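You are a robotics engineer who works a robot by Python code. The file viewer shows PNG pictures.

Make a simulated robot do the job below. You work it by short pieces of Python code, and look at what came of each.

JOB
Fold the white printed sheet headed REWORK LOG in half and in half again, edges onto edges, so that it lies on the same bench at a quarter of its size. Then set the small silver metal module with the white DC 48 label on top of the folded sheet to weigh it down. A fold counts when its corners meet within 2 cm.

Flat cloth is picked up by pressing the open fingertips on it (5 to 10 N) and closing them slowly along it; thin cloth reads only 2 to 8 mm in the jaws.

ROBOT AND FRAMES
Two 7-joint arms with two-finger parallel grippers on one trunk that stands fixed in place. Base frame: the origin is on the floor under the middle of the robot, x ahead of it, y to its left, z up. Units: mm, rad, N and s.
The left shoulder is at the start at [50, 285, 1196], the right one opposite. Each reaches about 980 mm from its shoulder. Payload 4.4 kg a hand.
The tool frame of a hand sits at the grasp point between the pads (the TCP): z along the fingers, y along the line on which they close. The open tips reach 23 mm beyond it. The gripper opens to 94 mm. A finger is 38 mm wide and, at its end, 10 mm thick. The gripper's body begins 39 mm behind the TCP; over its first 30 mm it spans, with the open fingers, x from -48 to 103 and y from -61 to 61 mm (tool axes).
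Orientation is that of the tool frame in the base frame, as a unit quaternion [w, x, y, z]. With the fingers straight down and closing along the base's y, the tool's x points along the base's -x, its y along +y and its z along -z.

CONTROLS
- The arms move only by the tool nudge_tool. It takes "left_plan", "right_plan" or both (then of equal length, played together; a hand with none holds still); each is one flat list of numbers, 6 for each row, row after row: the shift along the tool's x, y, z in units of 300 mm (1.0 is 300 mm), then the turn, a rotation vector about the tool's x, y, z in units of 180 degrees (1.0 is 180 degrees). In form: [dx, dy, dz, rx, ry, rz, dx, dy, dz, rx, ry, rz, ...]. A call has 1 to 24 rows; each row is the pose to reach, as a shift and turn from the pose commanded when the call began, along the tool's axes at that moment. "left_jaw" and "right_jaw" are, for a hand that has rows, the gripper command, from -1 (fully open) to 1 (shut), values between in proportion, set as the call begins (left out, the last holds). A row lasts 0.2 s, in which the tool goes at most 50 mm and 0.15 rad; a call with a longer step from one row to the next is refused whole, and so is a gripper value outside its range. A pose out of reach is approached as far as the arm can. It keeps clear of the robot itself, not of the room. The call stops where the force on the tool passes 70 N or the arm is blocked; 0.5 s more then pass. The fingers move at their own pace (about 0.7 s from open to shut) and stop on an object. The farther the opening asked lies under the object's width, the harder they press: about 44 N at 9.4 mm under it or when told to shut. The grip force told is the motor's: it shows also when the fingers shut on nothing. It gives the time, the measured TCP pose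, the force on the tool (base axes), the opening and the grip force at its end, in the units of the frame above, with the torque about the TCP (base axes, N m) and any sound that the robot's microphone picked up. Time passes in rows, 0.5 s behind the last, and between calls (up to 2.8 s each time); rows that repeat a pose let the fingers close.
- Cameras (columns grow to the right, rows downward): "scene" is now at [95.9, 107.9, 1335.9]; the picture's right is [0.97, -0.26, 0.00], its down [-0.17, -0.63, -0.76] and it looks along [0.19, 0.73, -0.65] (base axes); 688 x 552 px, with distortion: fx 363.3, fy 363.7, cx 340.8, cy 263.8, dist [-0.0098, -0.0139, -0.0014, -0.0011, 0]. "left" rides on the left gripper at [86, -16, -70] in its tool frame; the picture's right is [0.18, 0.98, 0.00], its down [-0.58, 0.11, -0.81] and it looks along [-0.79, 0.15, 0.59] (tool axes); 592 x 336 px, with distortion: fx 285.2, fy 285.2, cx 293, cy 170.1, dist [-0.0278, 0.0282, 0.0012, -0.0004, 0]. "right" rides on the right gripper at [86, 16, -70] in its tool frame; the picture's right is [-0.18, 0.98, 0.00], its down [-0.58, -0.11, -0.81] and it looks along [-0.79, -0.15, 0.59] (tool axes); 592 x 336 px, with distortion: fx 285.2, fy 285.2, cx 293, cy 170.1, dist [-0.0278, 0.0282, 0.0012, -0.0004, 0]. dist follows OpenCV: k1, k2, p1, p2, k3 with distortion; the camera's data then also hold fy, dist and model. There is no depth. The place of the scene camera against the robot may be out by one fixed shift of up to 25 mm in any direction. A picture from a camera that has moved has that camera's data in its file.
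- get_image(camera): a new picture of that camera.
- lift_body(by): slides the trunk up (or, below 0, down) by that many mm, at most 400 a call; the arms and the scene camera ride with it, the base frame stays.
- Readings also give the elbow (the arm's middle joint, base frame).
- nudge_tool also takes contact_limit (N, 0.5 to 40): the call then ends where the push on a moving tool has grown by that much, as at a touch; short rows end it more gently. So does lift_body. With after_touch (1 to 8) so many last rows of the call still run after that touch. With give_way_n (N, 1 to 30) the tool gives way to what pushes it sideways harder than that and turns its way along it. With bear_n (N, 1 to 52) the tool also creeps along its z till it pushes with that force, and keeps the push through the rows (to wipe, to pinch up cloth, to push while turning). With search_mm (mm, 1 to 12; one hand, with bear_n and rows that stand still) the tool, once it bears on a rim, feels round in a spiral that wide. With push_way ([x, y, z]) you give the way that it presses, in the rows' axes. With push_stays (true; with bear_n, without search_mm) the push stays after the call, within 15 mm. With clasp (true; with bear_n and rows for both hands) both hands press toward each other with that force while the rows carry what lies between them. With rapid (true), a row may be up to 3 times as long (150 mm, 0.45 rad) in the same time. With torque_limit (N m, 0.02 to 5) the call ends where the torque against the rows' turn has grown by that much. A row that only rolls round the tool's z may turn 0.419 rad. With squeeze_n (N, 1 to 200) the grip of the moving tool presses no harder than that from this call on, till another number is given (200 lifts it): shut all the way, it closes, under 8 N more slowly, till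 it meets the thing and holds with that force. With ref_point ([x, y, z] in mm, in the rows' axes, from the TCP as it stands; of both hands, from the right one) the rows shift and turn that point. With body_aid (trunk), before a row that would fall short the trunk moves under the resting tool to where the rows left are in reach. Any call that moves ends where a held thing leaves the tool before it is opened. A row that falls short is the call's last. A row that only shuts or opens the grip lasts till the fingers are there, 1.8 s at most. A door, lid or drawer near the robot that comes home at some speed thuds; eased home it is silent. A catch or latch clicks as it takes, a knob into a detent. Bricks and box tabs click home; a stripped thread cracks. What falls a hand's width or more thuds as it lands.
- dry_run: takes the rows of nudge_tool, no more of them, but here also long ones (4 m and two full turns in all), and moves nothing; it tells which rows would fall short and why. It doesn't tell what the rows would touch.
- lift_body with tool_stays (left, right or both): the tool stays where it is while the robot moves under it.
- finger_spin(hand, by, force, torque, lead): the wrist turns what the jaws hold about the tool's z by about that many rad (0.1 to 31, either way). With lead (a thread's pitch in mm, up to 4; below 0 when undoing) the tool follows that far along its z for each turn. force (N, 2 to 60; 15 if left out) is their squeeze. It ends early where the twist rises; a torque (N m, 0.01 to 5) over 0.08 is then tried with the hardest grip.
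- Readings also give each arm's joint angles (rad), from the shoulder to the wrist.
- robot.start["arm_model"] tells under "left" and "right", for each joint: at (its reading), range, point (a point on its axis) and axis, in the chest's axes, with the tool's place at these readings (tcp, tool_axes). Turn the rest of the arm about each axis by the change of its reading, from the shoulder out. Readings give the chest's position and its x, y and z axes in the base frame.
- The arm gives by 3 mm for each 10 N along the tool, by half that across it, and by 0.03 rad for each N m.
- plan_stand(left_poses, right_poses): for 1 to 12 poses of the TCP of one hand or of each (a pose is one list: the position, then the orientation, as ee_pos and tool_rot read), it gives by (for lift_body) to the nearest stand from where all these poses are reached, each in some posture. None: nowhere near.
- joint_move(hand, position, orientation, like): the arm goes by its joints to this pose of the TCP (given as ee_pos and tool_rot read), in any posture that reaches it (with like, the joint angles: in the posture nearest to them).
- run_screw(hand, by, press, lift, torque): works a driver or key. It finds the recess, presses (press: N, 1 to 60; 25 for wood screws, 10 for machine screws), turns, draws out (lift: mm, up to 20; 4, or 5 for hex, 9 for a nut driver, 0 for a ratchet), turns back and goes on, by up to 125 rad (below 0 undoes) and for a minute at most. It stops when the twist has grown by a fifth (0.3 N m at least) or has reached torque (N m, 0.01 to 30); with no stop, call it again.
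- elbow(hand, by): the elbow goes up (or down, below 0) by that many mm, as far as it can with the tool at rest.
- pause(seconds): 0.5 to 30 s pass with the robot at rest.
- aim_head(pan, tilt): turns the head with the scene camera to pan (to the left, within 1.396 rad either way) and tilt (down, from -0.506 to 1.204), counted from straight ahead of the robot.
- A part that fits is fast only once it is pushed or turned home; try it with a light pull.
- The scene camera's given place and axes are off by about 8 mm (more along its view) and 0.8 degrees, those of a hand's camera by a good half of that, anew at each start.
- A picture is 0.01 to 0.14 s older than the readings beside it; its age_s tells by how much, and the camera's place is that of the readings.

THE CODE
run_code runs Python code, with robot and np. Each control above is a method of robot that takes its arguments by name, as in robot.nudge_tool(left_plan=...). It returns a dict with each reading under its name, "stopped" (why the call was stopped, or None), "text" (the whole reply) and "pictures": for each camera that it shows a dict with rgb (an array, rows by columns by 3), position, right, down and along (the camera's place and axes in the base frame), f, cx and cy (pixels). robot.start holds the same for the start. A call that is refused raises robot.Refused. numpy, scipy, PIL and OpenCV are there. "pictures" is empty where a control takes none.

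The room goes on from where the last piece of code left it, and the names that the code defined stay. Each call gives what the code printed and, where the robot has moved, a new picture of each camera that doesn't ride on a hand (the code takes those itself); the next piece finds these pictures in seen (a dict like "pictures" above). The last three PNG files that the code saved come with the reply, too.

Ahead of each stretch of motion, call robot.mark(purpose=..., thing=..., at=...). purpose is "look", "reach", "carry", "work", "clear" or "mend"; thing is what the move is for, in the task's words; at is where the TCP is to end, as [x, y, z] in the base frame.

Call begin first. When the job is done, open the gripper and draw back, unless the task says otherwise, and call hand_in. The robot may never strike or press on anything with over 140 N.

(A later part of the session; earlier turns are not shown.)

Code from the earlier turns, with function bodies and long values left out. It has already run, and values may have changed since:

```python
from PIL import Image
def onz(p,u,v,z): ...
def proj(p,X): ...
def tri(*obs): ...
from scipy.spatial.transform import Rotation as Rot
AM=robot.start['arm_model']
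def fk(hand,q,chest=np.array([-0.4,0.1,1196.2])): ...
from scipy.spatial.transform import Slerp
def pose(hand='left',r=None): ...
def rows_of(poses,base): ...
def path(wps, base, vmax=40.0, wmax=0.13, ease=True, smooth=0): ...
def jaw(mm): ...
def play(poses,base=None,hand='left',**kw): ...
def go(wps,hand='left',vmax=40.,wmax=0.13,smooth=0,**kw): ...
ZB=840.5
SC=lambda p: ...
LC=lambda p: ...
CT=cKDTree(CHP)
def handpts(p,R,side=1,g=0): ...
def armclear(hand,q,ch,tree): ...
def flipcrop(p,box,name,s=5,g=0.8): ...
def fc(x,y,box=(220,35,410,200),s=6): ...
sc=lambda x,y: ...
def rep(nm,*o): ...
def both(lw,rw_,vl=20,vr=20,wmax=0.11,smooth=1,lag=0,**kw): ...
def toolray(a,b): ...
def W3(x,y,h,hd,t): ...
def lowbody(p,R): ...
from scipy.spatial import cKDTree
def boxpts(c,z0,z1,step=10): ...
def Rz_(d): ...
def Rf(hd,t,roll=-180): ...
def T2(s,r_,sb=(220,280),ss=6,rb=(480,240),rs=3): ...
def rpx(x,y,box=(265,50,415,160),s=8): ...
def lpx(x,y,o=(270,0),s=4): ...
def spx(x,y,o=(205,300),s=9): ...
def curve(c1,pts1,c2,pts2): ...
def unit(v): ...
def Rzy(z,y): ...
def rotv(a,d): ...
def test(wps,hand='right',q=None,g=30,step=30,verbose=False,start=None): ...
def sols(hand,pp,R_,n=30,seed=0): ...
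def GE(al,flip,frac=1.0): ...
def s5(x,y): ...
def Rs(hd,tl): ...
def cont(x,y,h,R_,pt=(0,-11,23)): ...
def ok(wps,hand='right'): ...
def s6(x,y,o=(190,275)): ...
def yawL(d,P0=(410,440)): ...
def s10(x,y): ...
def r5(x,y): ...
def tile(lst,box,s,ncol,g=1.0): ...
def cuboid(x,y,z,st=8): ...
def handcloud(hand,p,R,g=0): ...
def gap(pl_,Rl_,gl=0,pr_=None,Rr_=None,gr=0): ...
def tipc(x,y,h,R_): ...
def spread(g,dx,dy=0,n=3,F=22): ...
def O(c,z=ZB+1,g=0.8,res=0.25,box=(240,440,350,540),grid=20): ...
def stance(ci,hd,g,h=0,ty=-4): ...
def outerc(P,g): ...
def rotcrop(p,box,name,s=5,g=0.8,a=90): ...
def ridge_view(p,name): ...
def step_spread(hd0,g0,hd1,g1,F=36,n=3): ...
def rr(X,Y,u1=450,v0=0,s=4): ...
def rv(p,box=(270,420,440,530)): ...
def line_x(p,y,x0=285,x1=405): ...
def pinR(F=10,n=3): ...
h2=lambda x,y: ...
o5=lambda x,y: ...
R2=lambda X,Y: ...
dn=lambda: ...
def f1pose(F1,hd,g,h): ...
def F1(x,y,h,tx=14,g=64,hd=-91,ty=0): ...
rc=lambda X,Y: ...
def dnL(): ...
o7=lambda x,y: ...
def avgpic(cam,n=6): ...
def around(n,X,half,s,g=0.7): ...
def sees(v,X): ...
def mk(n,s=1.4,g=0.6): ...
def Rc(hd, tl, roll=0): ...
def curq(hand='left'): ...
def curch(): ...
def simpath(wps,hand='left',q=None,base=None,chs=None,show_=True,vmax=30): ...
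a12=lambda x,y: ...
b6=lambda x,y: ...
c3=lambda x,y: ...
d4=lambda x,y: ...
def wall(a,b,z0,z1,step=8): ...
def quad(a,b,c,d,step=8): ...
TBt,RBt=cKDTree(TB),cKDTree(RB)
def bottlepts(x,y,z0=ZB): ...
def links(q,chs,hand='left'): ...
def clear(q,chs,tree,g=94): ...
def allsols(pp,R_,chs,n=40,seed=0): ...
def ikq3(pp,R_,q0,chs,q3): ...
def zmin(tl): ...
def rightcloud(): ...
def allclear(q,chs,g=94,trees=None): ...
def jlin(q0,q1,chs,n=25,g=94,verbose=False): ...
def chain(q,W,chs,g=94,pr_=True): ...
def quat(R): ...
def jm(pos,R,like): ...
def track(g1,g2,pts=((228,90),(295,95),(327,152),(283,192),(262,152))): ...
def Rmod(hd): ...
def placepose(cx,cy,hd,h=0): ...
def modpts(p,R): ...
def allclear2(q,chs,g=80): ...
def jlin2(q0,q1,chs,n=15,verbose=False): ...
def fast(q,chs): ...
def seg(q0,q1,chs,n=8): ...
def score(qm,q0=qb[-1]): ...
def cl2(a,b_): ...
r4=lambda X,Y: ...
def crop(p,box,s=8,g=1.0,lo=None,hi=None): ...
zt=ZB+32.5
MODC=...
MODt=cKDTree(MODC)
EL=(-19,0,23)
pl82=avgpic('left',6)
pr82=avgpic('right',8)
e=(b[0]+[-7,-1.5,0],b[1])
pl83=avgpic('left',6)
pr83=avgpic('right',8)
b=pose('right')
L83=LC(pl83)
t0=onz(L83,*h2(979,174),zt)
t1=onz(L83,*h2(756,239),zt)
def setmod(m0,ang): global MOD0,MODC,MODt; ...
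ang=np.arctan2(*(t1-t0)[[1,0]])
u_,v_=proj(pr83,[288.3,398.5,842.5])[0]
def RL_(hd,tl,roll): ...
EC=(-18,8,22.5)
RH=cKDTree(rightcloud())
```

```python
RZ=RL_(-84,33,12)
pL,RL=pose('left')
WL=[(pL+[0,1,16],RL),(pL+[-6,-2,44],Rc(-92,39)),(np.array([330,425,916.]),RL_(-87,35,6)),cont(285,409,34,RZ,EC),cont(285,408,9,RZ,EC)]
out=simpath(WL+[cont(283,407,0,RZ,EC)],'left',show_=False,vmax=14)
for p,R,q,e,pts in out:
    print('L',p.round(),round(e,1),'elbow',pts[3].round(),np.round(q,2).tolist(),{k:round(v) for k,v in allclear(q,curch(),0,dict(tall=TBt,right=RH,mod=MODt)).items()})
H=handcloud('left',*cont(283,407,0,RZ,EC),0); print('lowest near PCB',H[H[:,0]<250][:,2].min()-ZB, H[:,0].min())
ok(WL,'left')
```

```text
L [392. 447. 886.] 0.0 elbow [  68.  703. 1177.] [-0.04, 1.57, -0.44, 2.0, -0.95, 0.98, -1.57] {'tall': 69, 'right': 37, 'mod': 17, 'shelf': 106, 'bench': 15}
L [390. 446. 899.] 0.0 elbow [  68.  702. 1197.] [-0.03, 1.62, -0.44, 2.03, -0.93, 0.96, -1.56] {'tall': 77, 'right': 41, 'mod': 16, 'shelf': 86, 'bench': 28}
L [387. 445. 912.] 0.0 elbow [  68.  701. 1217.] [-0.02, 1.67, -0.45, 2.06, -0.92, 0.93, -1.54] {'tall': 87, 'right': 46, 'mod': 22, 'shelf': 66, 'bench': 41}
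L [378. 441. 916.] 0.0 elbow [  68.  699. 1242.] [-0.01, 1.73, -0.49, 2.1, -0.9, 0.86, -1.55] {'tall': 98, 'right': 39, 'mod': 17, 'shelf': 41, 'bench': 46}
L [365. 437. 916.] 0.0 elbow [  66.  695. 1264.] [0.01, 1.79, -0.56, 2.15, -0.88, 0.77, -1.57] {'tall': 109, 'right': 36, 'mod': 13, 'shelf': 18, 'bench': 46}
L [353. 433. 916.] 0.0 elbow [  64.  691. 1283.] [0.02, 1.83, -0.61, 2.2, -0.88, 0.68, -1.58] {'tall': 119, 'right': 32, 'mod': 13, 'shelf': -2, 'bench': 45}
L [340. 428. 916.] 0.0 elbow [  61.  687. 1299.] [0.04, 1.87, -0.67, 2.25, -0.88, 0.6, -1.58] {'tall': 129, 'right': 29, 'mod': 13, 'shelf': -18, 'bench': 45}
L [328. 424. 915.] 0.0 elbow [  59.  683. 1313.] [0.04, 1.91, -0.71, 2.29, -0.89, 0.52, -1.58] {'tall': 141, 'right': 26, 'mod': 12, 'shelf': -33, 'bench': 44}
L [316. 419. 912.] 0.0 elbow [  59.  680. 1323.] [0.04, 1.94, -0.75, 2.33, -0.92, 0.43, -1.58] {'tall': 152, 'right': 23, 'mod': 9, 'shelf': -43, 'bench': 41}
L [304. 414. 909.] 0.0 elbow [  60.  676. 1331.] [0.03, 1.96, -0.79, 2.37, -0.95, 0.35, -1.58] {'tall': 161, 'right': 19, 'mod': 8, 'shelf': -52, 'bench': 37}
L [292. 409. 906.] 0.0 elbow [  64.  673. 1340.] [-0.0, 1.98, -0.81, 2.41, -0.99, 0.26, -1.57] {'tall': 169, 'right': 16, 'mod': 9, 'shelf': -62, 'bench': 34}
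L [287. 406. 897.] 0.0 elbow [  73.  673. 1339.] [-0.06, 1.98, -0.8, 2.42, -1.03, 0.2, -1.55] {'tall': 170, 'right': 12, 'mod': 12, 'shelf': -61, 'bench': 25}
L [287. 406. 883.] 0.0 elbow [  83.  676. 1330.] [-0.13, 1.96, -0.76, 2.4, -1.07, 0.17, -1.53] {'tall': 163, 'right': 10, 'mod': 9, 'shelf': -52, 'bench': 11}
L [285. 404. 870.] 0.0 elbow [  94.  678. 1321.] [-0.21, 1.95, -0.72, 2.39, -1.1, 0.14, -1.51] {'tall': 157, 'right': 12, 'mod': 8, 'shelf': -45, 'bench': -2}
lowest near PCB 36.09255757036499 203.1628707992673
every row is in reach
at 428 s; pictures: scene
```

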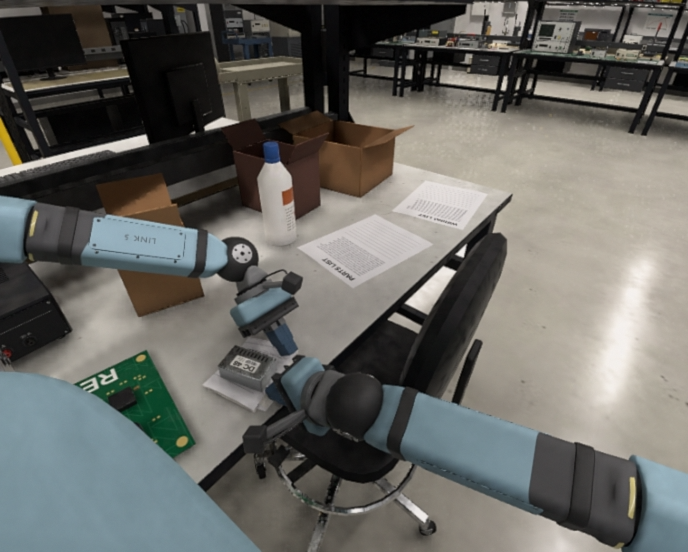

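```python
chs=curch()
for hd,tl,ro in [(-84,33,12),(-95,33,10),(-105,33,10),(-95,40,10),(-105,42,10),(-115,35,10),(-95,35,-8),(-105,40,-8)]:
    R=RL_(hd,tl,ro); E=EC if ro>0 else (-18,-8,22.5)
    W=[(pL+[0,1,16],RL),(pL+[-6,-2,44],Rc(-93,41)),cont(285,409,38,R,E),cont(283,407,0,R,E)]
    out=simpath(W,'left',show_=False,vmax=20)
    cl=[allclear(q,chs,0,dict(tall=TBt,right=RH,mod=MODt)) for p,R_,q,e,pts in out]
    print(hd,tl,ro,'elbow max',max(o[4][3][2] for o in out).round(),'end',out[-1][4][3].round(),np.round(out[-1][2],2).tolist(),{k:round(min(c[k] for c in cl)) for k in cl[0]})
R=RL_(-90,35,10); P=cont(285,409,38,R,EC)[0]
q=out[len(out)//2+2][2]
for q3 in (-0.8,-0.5,-0.2,0.1,0.4):
    q,e=ikq3(P,R,q,chs,q3); print(q3,round(e,1),np.round(q,2).tolist(),fk('left',q,chs)[2][3].round(),{k:round(v) for k,v in allclear(q,chs,0,dict(tall=TBt,right=RH,mod=MODt)).items()})
```

```text
-84 33 12 elbow max 1350.0 end [  98.  676. 1324.] [-0.23, 1.96, -0.71, 2.39, -1.05, 0.12, -1.56] {'tall': 71, 'right': 11, 'mod': 7, 'shelf': -71, 'bench': -2}
-95 33 10 elbow max 1330.0 end [  75.  687. 1296.] [-0.09, 1.87, -0.74, 2.35, -1.09, 0.38, -1.64] {'tall': 71, 'right': 10, 'mod': 5, 'shelf': -51, 'bench': -1}
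-105 33 10 elbow max 1315.0 end [  70.  692. 1278.] [-0.06, 1.83, -0.72, 2.32, -1.1, 0.54, -1.76] {'tall': 71, 'right': 10, 'mod': 3, 'shelf': -36, 'bench': -1}
-95 40 10 elbow max 1312.0 end [  57.  693. 1278.] [0.06, 1.83, -0.88, 2.29, -0.82, 0.48, -1.94] {'tall': 71, 'right': 10, 'mod': 1, 'shelf': -33, 'bench': -2}
-105 42 10 elbow max 1296.0 end [  60.  696. 1261.] [0.04, 1.79, -0.82, 2.24, -0.82, 0.66, -2.04] {'tall': 71, 'right': 11, 'mod': 1, 'shelf': -17, 'bench': -2}
-115 35 10 elbow max 1295.0 end [  68.  696. 1257.] [-0.04, 1.78, -0.69, 2.28, -1.06, 0.72, -1.92] {'tall': 71, 'right': 7, 'mod': 2, 'shelf': -15, 'bench': -1}
-95 35 -8 elbow max 1305.0 end [  77.  694. 1264.] [-0.13, 1.8, -0.6, 2.28, -1.06, 0.75, -1.45] {'tall': 72, 'right': 15, 'mod': 2, 'shelf': -25, 'bench': -1}
-105 40 -8 elbow max 1279.0 end [  72.  699. 1237.] [-0.1, 1.73, -0.59, 2.22, -1.0, 0.92, -1.63] {'tall': 72, 'right': 18, 'mod': 1, 'shelf': 1, 'bench': -1}
-0.8 0.0 [0.0, 1.98, -0.8, 2.39, -0.82, 0.36, -1.78] [  63.  674. 1338.] {'tall': 164, 'right': 16, 'mod': 15, 'shelf': -59, 'bench': 37}
-0.5 16.8 [-0.51, 2.27, -0.5, 2.38, 0.49, 0.26, -2.98] [ 193.  610. 1407.] {'tall': 175, 'right': 5, 'mod': 12, 'shelf': -130, 'bench': 31}
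-0.2 69.6 [-0.56, 1.96, -0.2, 2.33, -1.12, 0.35, -1.36] [ 148.  673. 1305.] {'tall': 155, 'right': 1, 'mod': 13, 'shelf': -27, 'bench': 11}
0.1 78.7 [-0.55, 1.37, 0.1, 2.32, -1.56, 0.96, -1.11] [  24.  695. 1105.] {'tall': 136, 'right': 0, 'mod': 10, 'shelf': 154, 'bench': 7}
0.4 36.9 [-0.58, 0.88, 0.4, 2.36, -1.67, 1.43, -1.22] [-77. 612. 956.] {'tall': 183, 'right': 3, 'mod': 16, 'shelf': 286, 'bench': 22}
at 428 s; pictures: none, as the robot has not moved
```

```python
RP=Rc(82,63); EP=(-19,0,23)
pR,RR=pose('right')
mid=Slerp([0,1],Rot.from_matrix([RR,RP]))
WR=[(pR+[4,1.5,4],RR),(pR+[4,0,16],RR),(np.array([322,358,888.]),mid(0.45).as_matrix()),cont(303,384,24,RP,EP),cont(302,396,8,RP,EP)]
LH=cKDTree(handcloud('left',*pose('left'),0))
for p,R,q,e,pts in simpath(WR+[cont(302,396,0,RP,EP)],'right',show_=False,vmax=16):
    C,rad,_,_,_=links(q,curch(),'right'); H=handcloud('right',p,R,25)
    onb=H[H[:,1]>368]
    print('R',p.round(),round(e,1),'elbow',pts[3].round(),np.round(q,2).tolist(),'chair',round(min((CT.query(C)[0]-rad).min(),CT.query(H)[0].min())),'mod',round(MODt.query(H)[0].min(),1),'left',round(LH.query(H)[0].min()),'bench',round(onb[:,2].min()-ZB,1))
d=robot.dry_run(right_plan=rows_of(WR,pose('right'))); print(d['text'])
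print(AM['right']['range'])
```

```text
R [336. 383. 875.] 0.0 elbow [ 406. -147. 1011.] [1.13, -0.29, -1.76, 1.43, -2.34, 0.47, -1.15] chair 58 mod 4.0 left 27 bench 2.7
R [335. 380. 879.] 0.0 elbow [ 402. -153.  999.] [1.09, -0.28, -1.73, 1.45, -2.36, 0.5, -1.1] chair 61 mod 8.4 left 29 bench 5.1
R [333. 377. 880.] 0.0 elbow [ 396. -159.  984.] [1.05, -0.26, -1.7, 1.46, -2.38, 0.53, -1.04] chair 64 mod 12.1 left 32 bench 5.2
R [331. 373. 881.] 0.0 elbow [ 388. -164.  969.] [1.01, -0.25, -1.66, 1.48, -2.4, 0.55, -0.97] chair 67 mod 15.8 left 33 bench 5.5
R [329. 370. 883.] 0.0 elbow [ 380. -168.  954.] [0.96, -0.24, -1.63, 1.5, -2.43, 0.58, -0.91] chair 71 mod 19.5 left 35 bench 6.1
R [327. 367. 884.] 0.0 elbow [ 371. -172.  939.] [0.92, -0.23, -1.59, 1.51, -2.45, 0.61, -0.85] chair 75 mod 23.2 left 38 bench 6.8
R [325. 364. 886.] 0.0 elbow [ 361. -176.  925.] [0.87, -0.22, -1.56, 1.53, -2.48, 0.64, -0.78] chair 75 mod 26.8 left 41 bench 7.8
R [324. 361. 887.] 0.0 elbow [ 350. -178.  912.] [0.83, -0.21, -1.53, 1.55, -2.5, 0.66, -0.72] chair 74 mod 30.4 left 45 bench 13.9
R [322. 358. 888.] 0.0 elbow [ 338. -180.  899.] [0.79, -0.21, -1.49, 1.56, -2.53, 0.69, -0.65] chair 74 mod 33.0 left 48 bench 17.4
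R [319. 360. 888.] 0.0 elbow [ 325. -177.  887.] [0.74, -0.22, -1.46, 1.56, -2.55, 0.71, -0.59] chair 76 mod 32.1 left 49 bench 17.0
R [317. 361. 889.] 0.0 elbow [ 312. -174.  876.] [0.7, -0.23, -1.44, 1.57, -2.58, 0.74, -0.52] chair 78 mod 31.1 left 50 bench 11.7
R [315. 363. 889.] 0.0 elbow [ 297. -170.  866.] [0.65, -0.24, -1.41, 1.57, -2.61, 0.76, -0.46] chair 80 mod 30.2 left 51 bench 12.9
R [313. 364. 890.] 0.0 elbow [ 283. -166.  857.] [0.61, -0.25, -1.38, 1.57, -2.63, 0.78, -0.4] chair 80 mod 29.3 left 52 bench 14.2
R [311. 366. 890.] 0.0 elbow [ 268. -161.  848.] [0.56, -0.26, -1.35, 1.57, -2.66, 0.8, -0.33] chair 81 mod 28.3 left 54 bench 15.7
R [308. 367. 891.] 0.0 elbow [ 252. -156.  841.] [0.52, -0.27, -1.33, 1.57, -2.69, 0.82, -0.27] chair 83 mod 27.0 left 56 bench 17.4
R [306. 369. 891.] 0.0 elbow [ 236. -150.  834.] [0.48, -0.29, -1.3, 1.57, -2.72, 0.84, -0.21] chair 86 mod 25.6 left 57 bench 19.3
R [304. 370. 891.] 0.0 elbow [ 220. -144.  828.] [0.43, -0.3, -1.28, 1.57, -2.75, 0.86, -0.15] chair 89 mod 24.4 left 59 bench 21.3
R [302. 372. 892.] 0.0 elbow [ 204. -138.  824.] [0.39, -0.32, -1.25, 1.57, -2.78, 0.88, -0.08] chair 94 mod 23.2 left 60 bench 23.5
R [301. 380. 882.] 0.0 elbow [ 199. -132.  824.] [0.38, -0.33, -1.25, 1.54, -2.79, 0.86, -0.08] chair 96 mod 11.9 left 55 bench 14.1
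R [300. 384. 868.] 0.0 elbow [ 196. -132.  823.] [0.37, -0.33, -1.26, 1.5, -2.79, 0.82, -0.09] chair 96 mod 1.8 left 53 bench 0.0
every row is in reach
[[-1.15192, 2.96706], [-0.40143, 2.56563], [-2.56563, 2.56563], [0.03491, 2.51327], [-2.86234, 2.86234], [-2.00713, 2.00713], [-3.00197, 3.00197]]
at 428 s; pictures: scene
```

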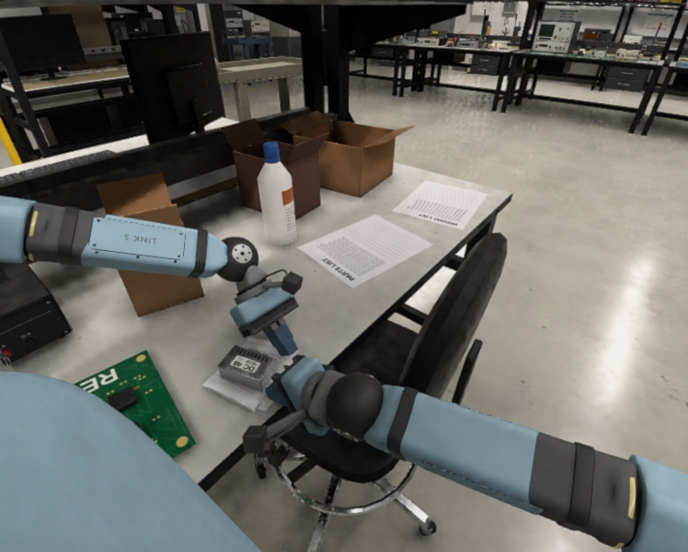

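```python
RP=Rc(82,66); mid=Slerp([0,1],Rot.from_matrix([RR,RP]))
WR=[(pR+[4,1.5,5],RR),(pR+[4,-1,20],RR),(np.array([322,358,897.]),mid(0.45).as_matrix()),cont(303,383,26,RP,EP),cont(302,393,11,RP,EP)]
robot.mark(purpose='mend',thing='folded REWORK LOG sheet, even up the corners',at=[float(v) for v in WR[-1][0]])
if ok(WR):
    base=pose('right')
    p1=path(WR[:2],base,vmax=7,ease=False); p2=path(WR[2:],WR[1],vmax=14,wmax=0.13,smooth=1)
    r=play(p1,base,'right'); 
    if not r['stopped']: r=play(p2,WR[1],'right',right_jaw=jaw(24))
    print('L',r['left_force'])
pl84=avgpic('left',6); pr84=avgpic('right',8)
Image.fromarray(pr84['rgb']).resize((1184,672),Image.LANCZOS).save('a.png')
O(pr84,ZB+2,box=(260,360,360,440),res=0.1,grid=10).save('b.png')
O(LC(pl84),ZB+2,box=(260,360,360,440),res=0.1,grid=10).save('c.png')
b=pose('right'); print(b[0]+b[1]@np.array(EP,float),pr84['position'],b[1].round(2).tolist())
```

```text
every row is in reach
t 430.1 stopped None pos [333.2, 381.7, 869.5] F [0.4, -0.2, -0.2] T [0.0, 0.01, 0.01] open 0.0 grip 33.8 elbow [407.4, -144.2, 1015.5] q [1.141, -0.297, -1.784, 1.428, -2.306, 0.476, -1.168] chest z 1184.0
  > right joints allow a turn about the tool's z of: [1.222, -2.618]
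t 434.5 stopped None pos [297.1, 378.5, 867.6] F [-0.4, -1.9, 4.2] T [-0.03, -0.04, -0.02] open 23.9 grip 0.1 elbow [300.5, -159.5, 872.5] q [0.67, -0.255, -1.511, 1.532, -2.786, 0.686, 0.339] chest z 1184.0
  > right joints allow a turn about the tool's z of: [0.0, -3.84]
L [-0.6, 1.1, 10.1]
[298.9 391.  840.6] [308.3 349.3 974.6] [[0.05, 0.99, 0.12], [0.43, -0.13, 0.9], [0.9, 0.01, -0.43]]
at 435 s; pictures: scene, a.png, b.png, c.png
```

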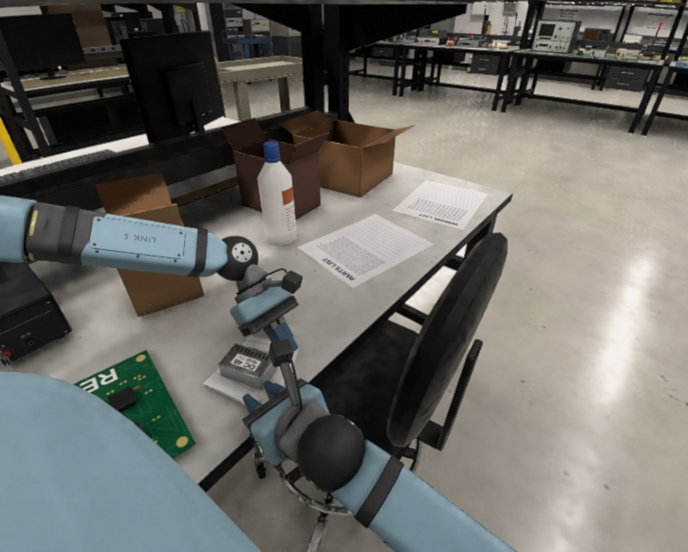

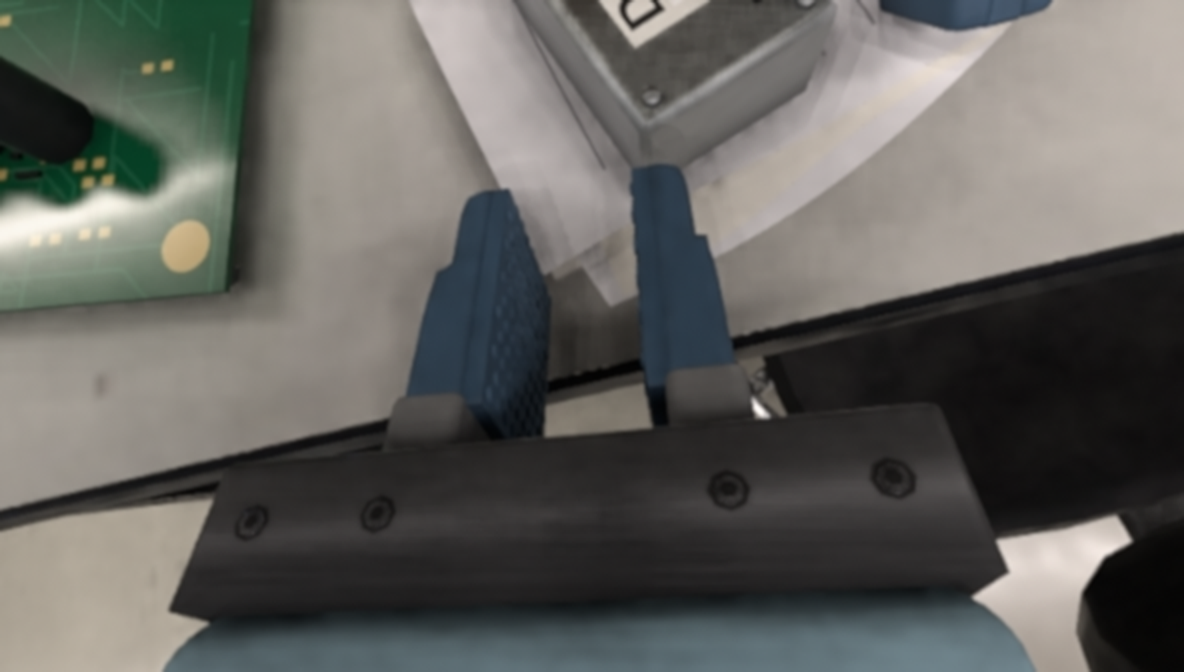

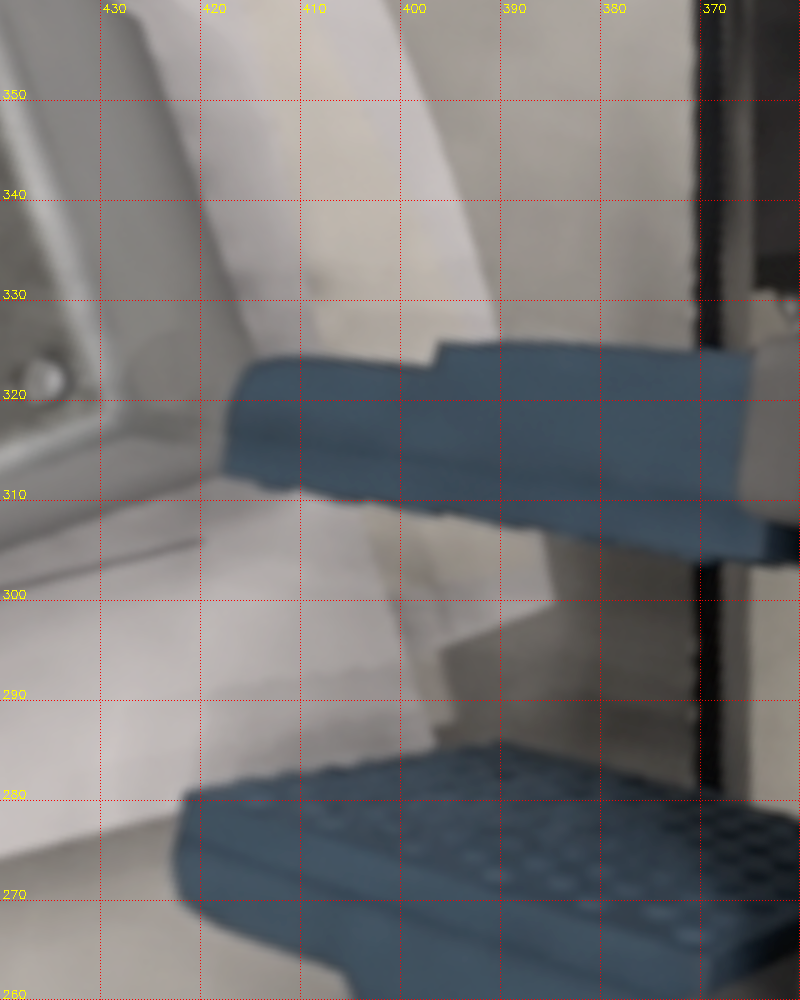

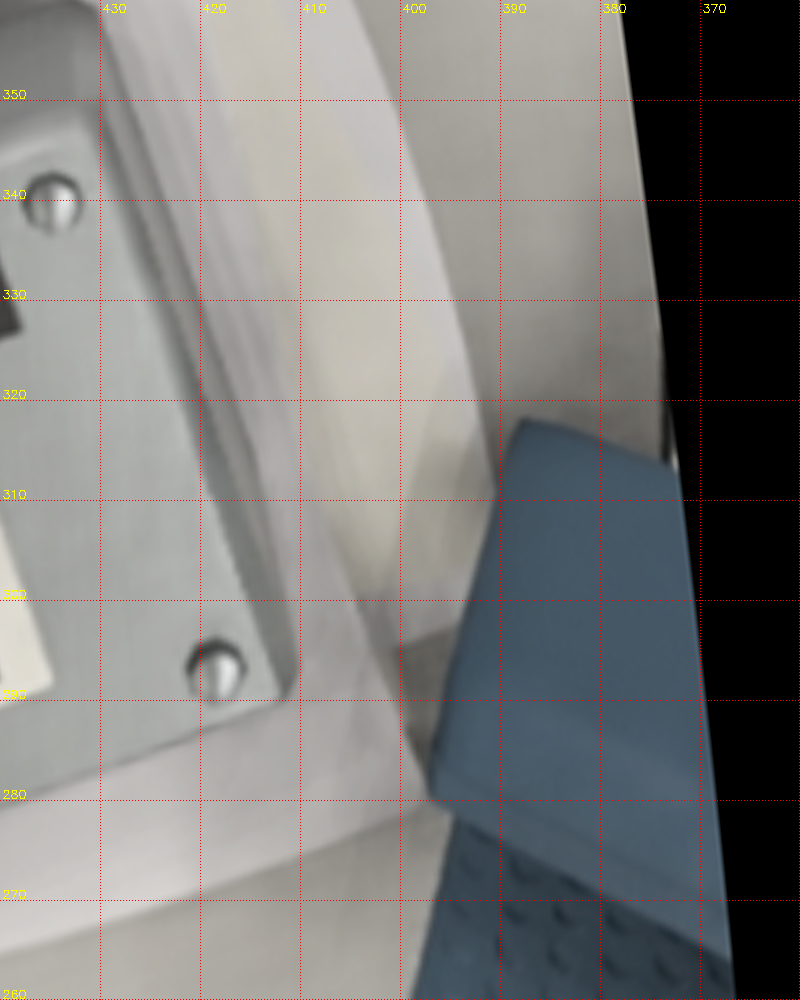

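```python
b=pose('right'); 
W=[(b[0]+[0,0,6],b[1]),(b[0]+[1,3,11],b[1]),(b[0]+[3,8.3,9],b[1]),(b[0]+[3,8.3,3.5],b[1])]
robot.mark(purpose='mend',thing='folded REWORK LOG sheet, even up the corners',at=[float(v) for v in W[-1][0]])
if ok(W):
    r=go(W,'right',vmax=5)
pr85=avgpic('right',8)
O(pr85,ZB+2,box=(260,360,360,440),res=0.1,grid=10).save('b.png')
crop(pr85,(210,50,400,190),6).save('a.png')
b=pose('right'); print(b[0]+b[1]@np.array(EP,float),b[0]+b[1]@np.array([-19,-12,23.]),b[0]+b[1]@np.array([-19,12,23.]),b[1].round(3).tolist())
```

```text
every row is in reach
t 436.3 stopped None pos [299.2, 386.5, 868.3] F [-0.2, 0.4, -0.1] T [0.0, -0.03, -0.03] open 23.8 grip 0.0 elbow [307.8, -155.6, 879.3] q [0.703, -0.272, -1.529, 1.506, -2.779, 0.672, 0.37] chest z 1184.1
  > right joints allow a turn about the tool's z of: [0.0, -3.84]
[300.9 399.  841.2] [289.  400.5 841.2] [312.8 397.4 841.3] [[0.05, 0.992, 0.117], [0.428, -0.127, 0.895], [0.903, 0.005, -0.431]]
at 436 s; pictures: scene, b.png, a.png
```

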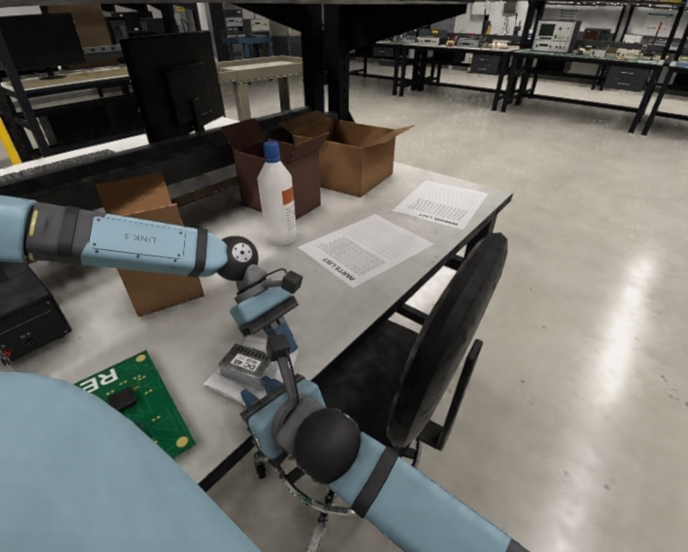

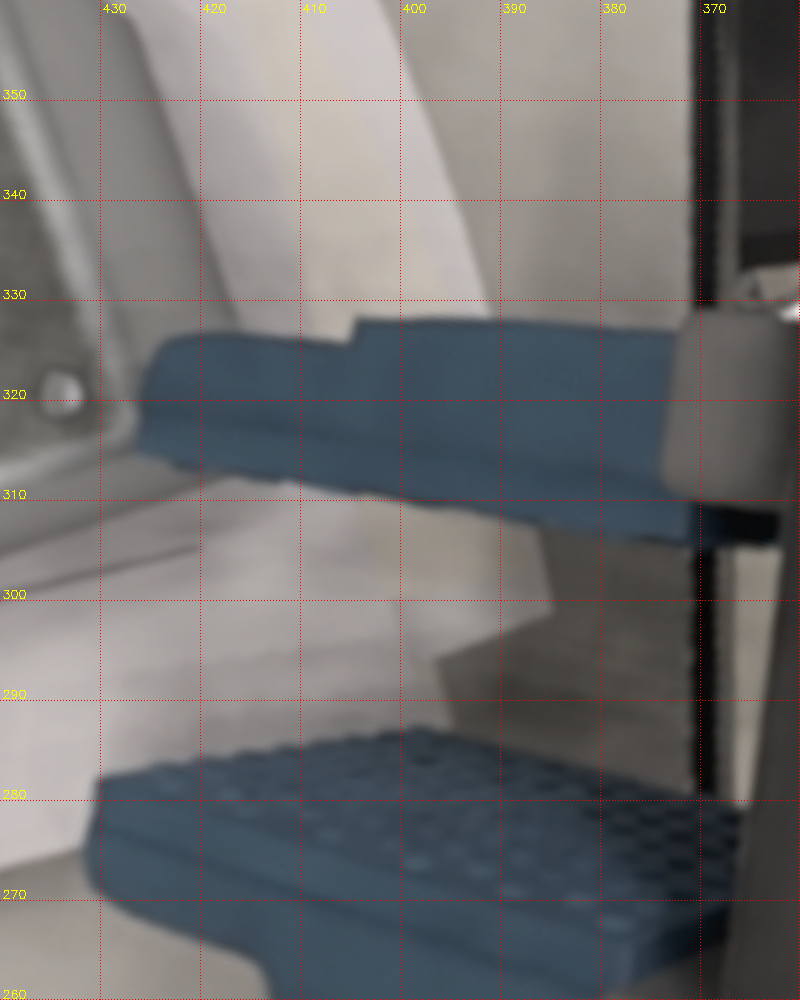

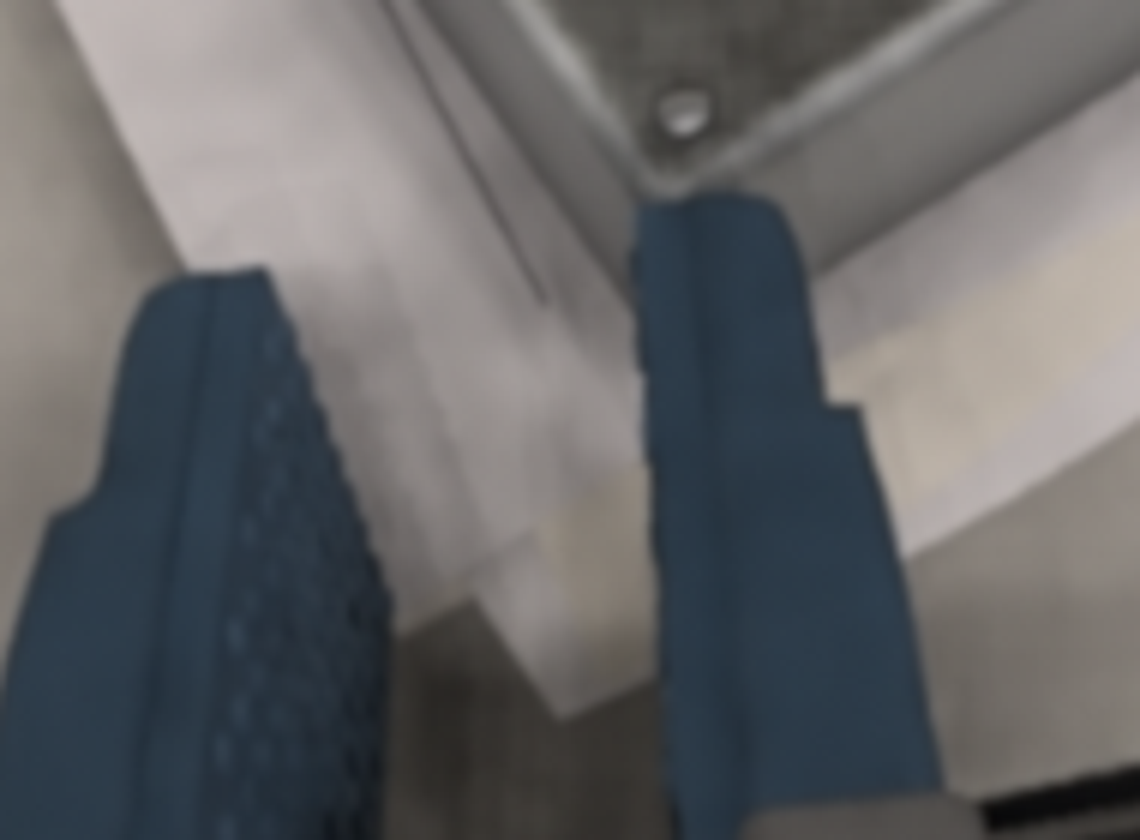

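```python
r=pinR(20,4)
pL,RL=pose('left')
W=[(pL+[1,0,12],RL),(pL+[3,2,26],RL)]
if ok(W,'left'):
    r=go(W,'left',vmax=8); print('R',r['right_force'],r['right_torque'])
pr86=avgpic('right',8); pl86=avgpic('left',6)
O(pr86,ZB+2,box=(260,360,360,440),res=0.1,grid=10).save('b.png')
Image.fromarray(pl86['rgb']).resize((1184,672),Image.LANCZOS).save('a.png')
b=pose('left'); print(b[0]+b[1]@np.array(EL,float))
```

```text
t 437.2 stopped None pos [298.1, 385.6, 867.9] F [3.9, -0.7, 21.7] T [0.29, 0.02, -0.05] open 23.8 grip 0.0 elbow [306.3, -154.6, 876.9] q [0.693, -0.269, -1.529, 1.503, -2.789, 0.648, 0.365] chest z 1183.9
  > right joints allow a turn about the tool's z of: [0.0, -3.84]
every row is in reach
t 439.1 stopped None pos [397.8, 450.9, 894.0] F [1.0, -0.6, 0.6] T [0.02, 0.01, 0.0] open 0.0 grip 24.3 elbow [70.1, 704.8, 1178.9] q [-0.028, 1.574, -0.428, 1.993, -0.946, 0.995, -1.569] chest z 1183.8
  > left joints allow a turn about the tool's z of: [1.396, -4.538]
R [2.9, -1.3, 19.8] [0.19, -0.01, 0.01]
[397.9 449.7 864.2]
at 439 s; pictures: scene, b.png, a.png
```

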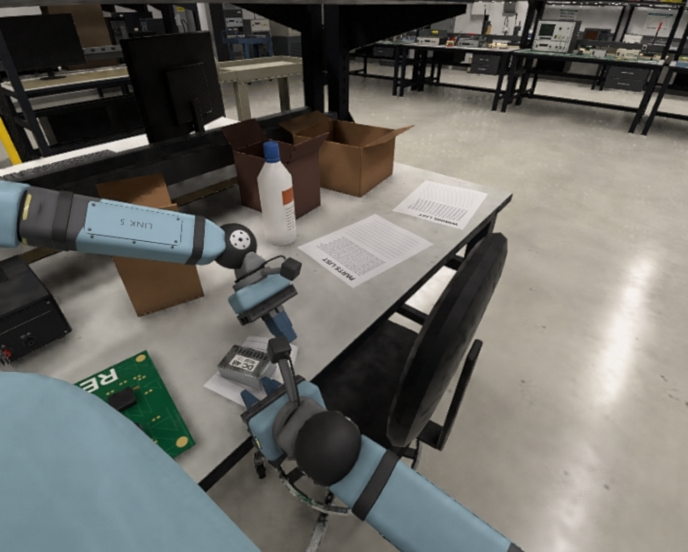

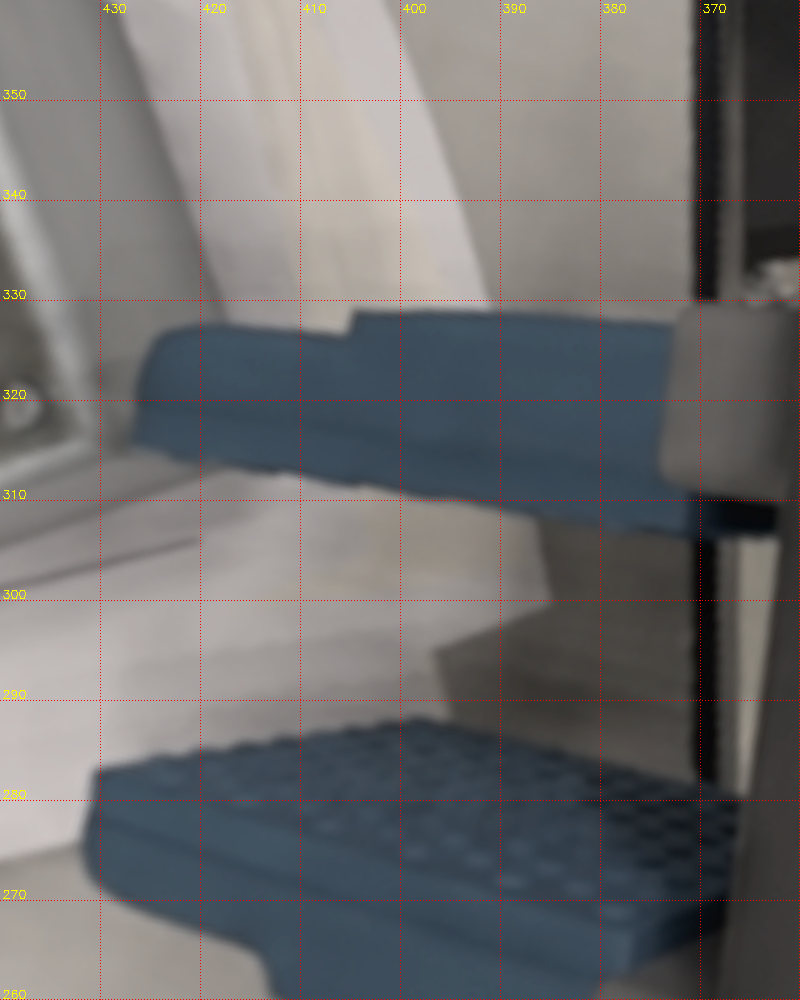

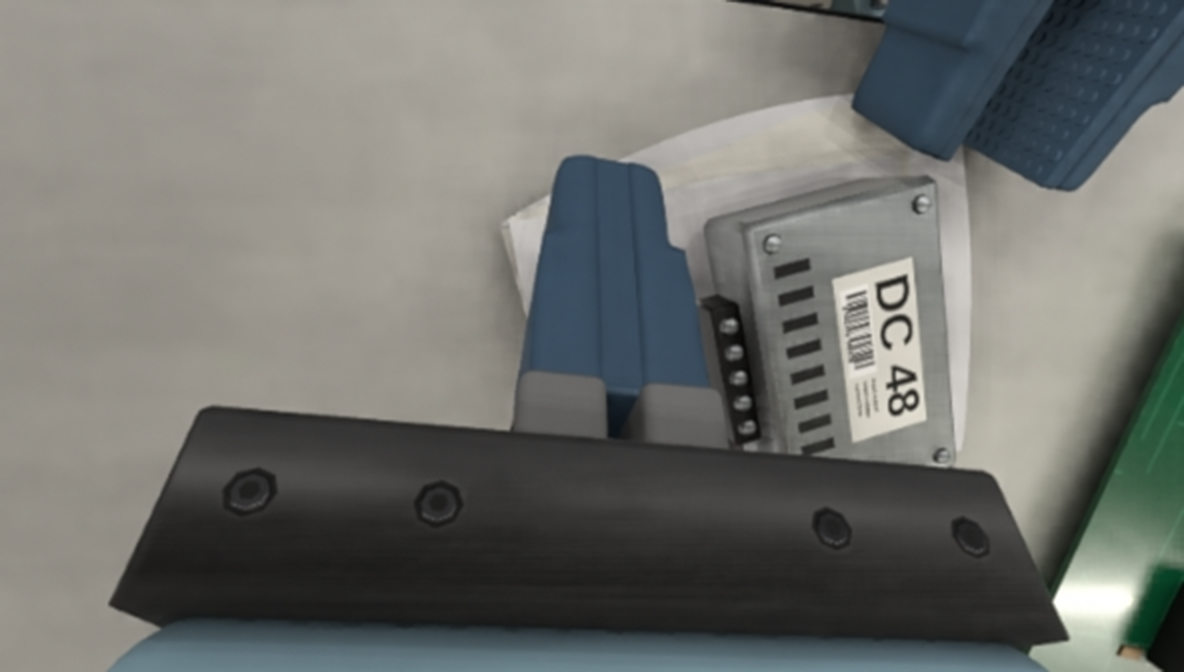

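```python
b=pose('right')
robot.mark(purpose='mend',thing='folded REWORK LOG sheet, even up the corners',at=[float(v) for v in b[0]])
r=play([b]*5,b,'right',bear_n=20,push_way=dn(),push_stays=True,right_jaw=jaw(15))
pr87=avgpic('right',8); pl87=avgpic('left',6); ps87=avgpic('scene',8)
O(pr87,ZB+2,box=(260,360,360,440),res=0.1,grid=10).save('b.png')
Image.fromarray(pl87['rgb']).resize((1184,672),Image.LANCZOS).save('a.png')
crop(ps87,(195,325,315,420),9,lo=60,hi=230).save('c.png')
```

```text
t 440.5 stopped None pos [298.1, 385.8, 867.8] F [0.4, 0.6, 19.0] T [0.25, -0.03, -0.02] open 15.1 grip 5.3 elbow [308.9, -155.5, 879.2] q [0.693, -0.267, -1.529, 1.504, -2.782, 0.646, 0.363] chest z 1183.8
  > right joints allow a turn about the tool's z of: [0.0, -3.84]
at 441 s; pictures: scene, b.png, a.png, c.png
```

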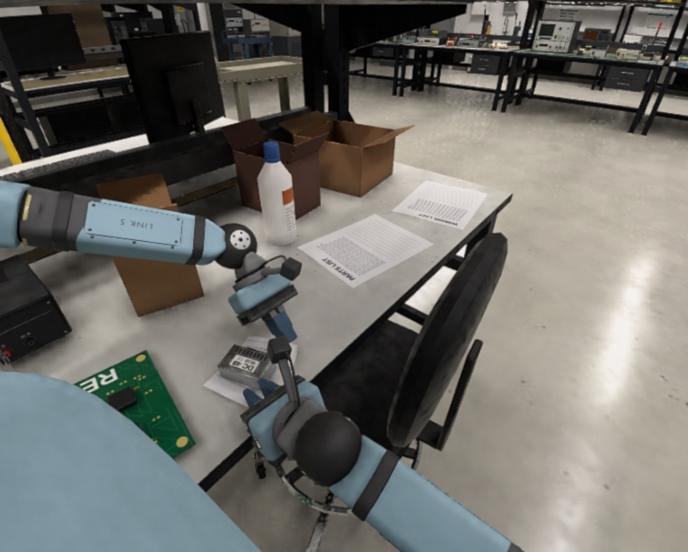

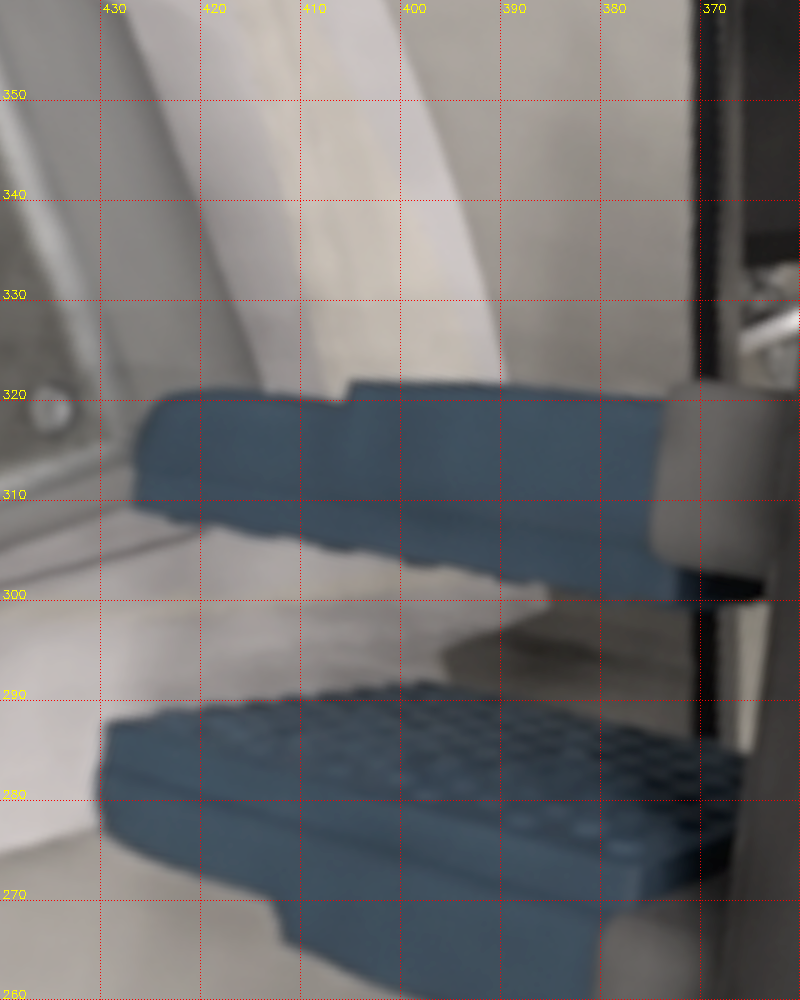

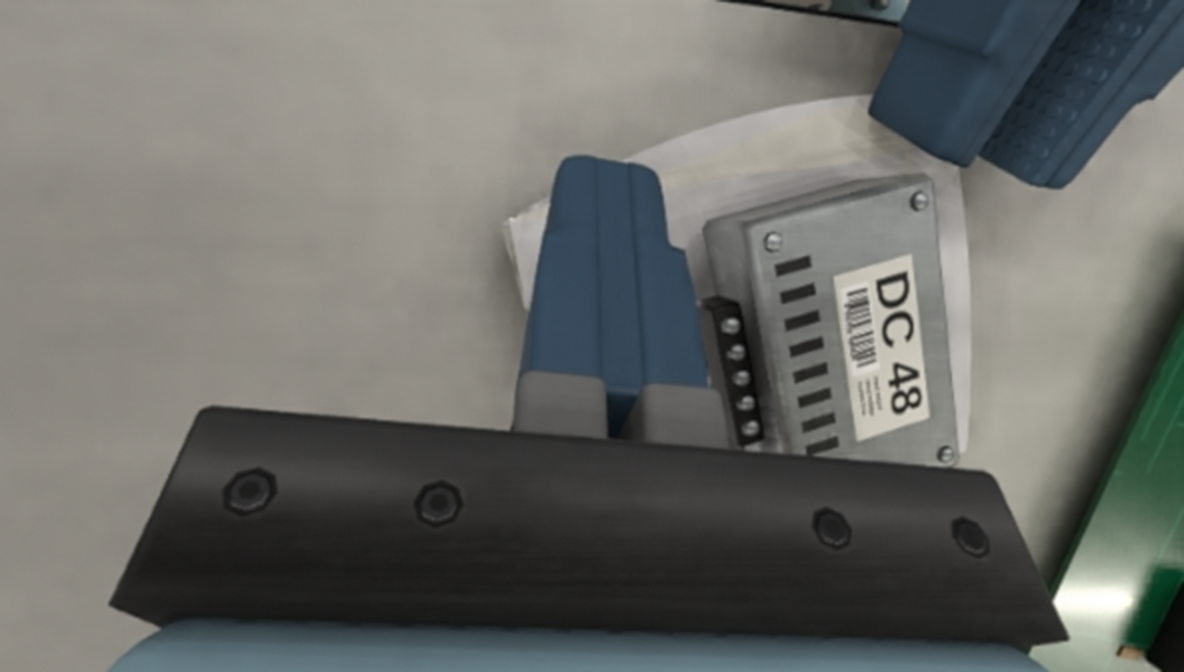

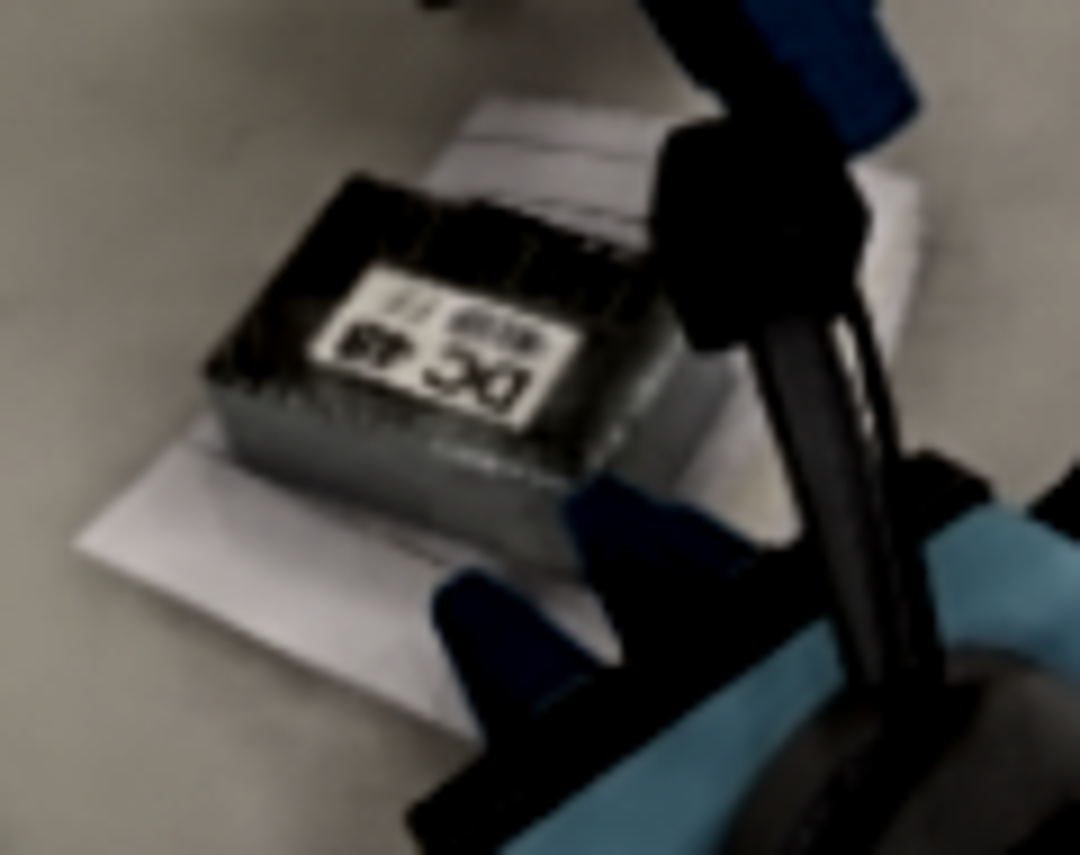

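```python
names=[k for k in globals() if k.startswith('pr') and k[2:].isdigit() and isinstance(globals()[k],dict)]
names.sort(key=lambda k:int(k[2:])); sel=[n for n in names if 54<=int(n[2:])<=76]; print(sel)
from PIL import ImageDraw
def sheet_(sel,box,res,nc,f=lambda p:p):
    ims=[O(f(globals()[n]),ZB+2,box=box,res=res,grid=20) for n in sel]
    w,h=ims[0].size; T=Image.new('RGB',(w*nc,h*((len(ims)+nc-1)//nc)))
    for i,(im,n) in enumerate(zip(ims,sel)):
        ImageDraw.Draw(im).text((w//2,h-14),n,fill=(0,255,0)); T.paste(im,((i%nc)*w,(i//nc)*h))
    return T
sheet_(sel,(220,400,330,470),0.5,5).save('a.png')
names=[k for k in globals() if k.startswith('ps') and k[2:].isdigit() and isinstance(globals()[k],dict)]
names.sort(key=lambda k:int(k[2:])); sel=[n for n in names if 54<=int(n[2:])<=76]; print(sel)
sheet_(sel[:12],(220,440,330,560),0.6,4,SC).save('b.png')
if sel[12:]: sheet_(sel[12:],(220,440,330,560),0.6,4,SC).save('c.png')
```

```text
['pr54', 'pr55', 'pr56', 'pr57', 'pr69', 'pr70', 'pr71', 'pr72', 'pr73', 'pr74', 'pr75', 'pr76']
['ps54', 'ps55', 'ps56', 'ps57', 'ps58', 'ps59', 'ps62', 'ps69', 'ps70', 'ps71', 'ps72', 'ps73', 'ps74', 'ps75', 'ps76']
at 441 s; pictures: a.png, b.png, c.png
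```

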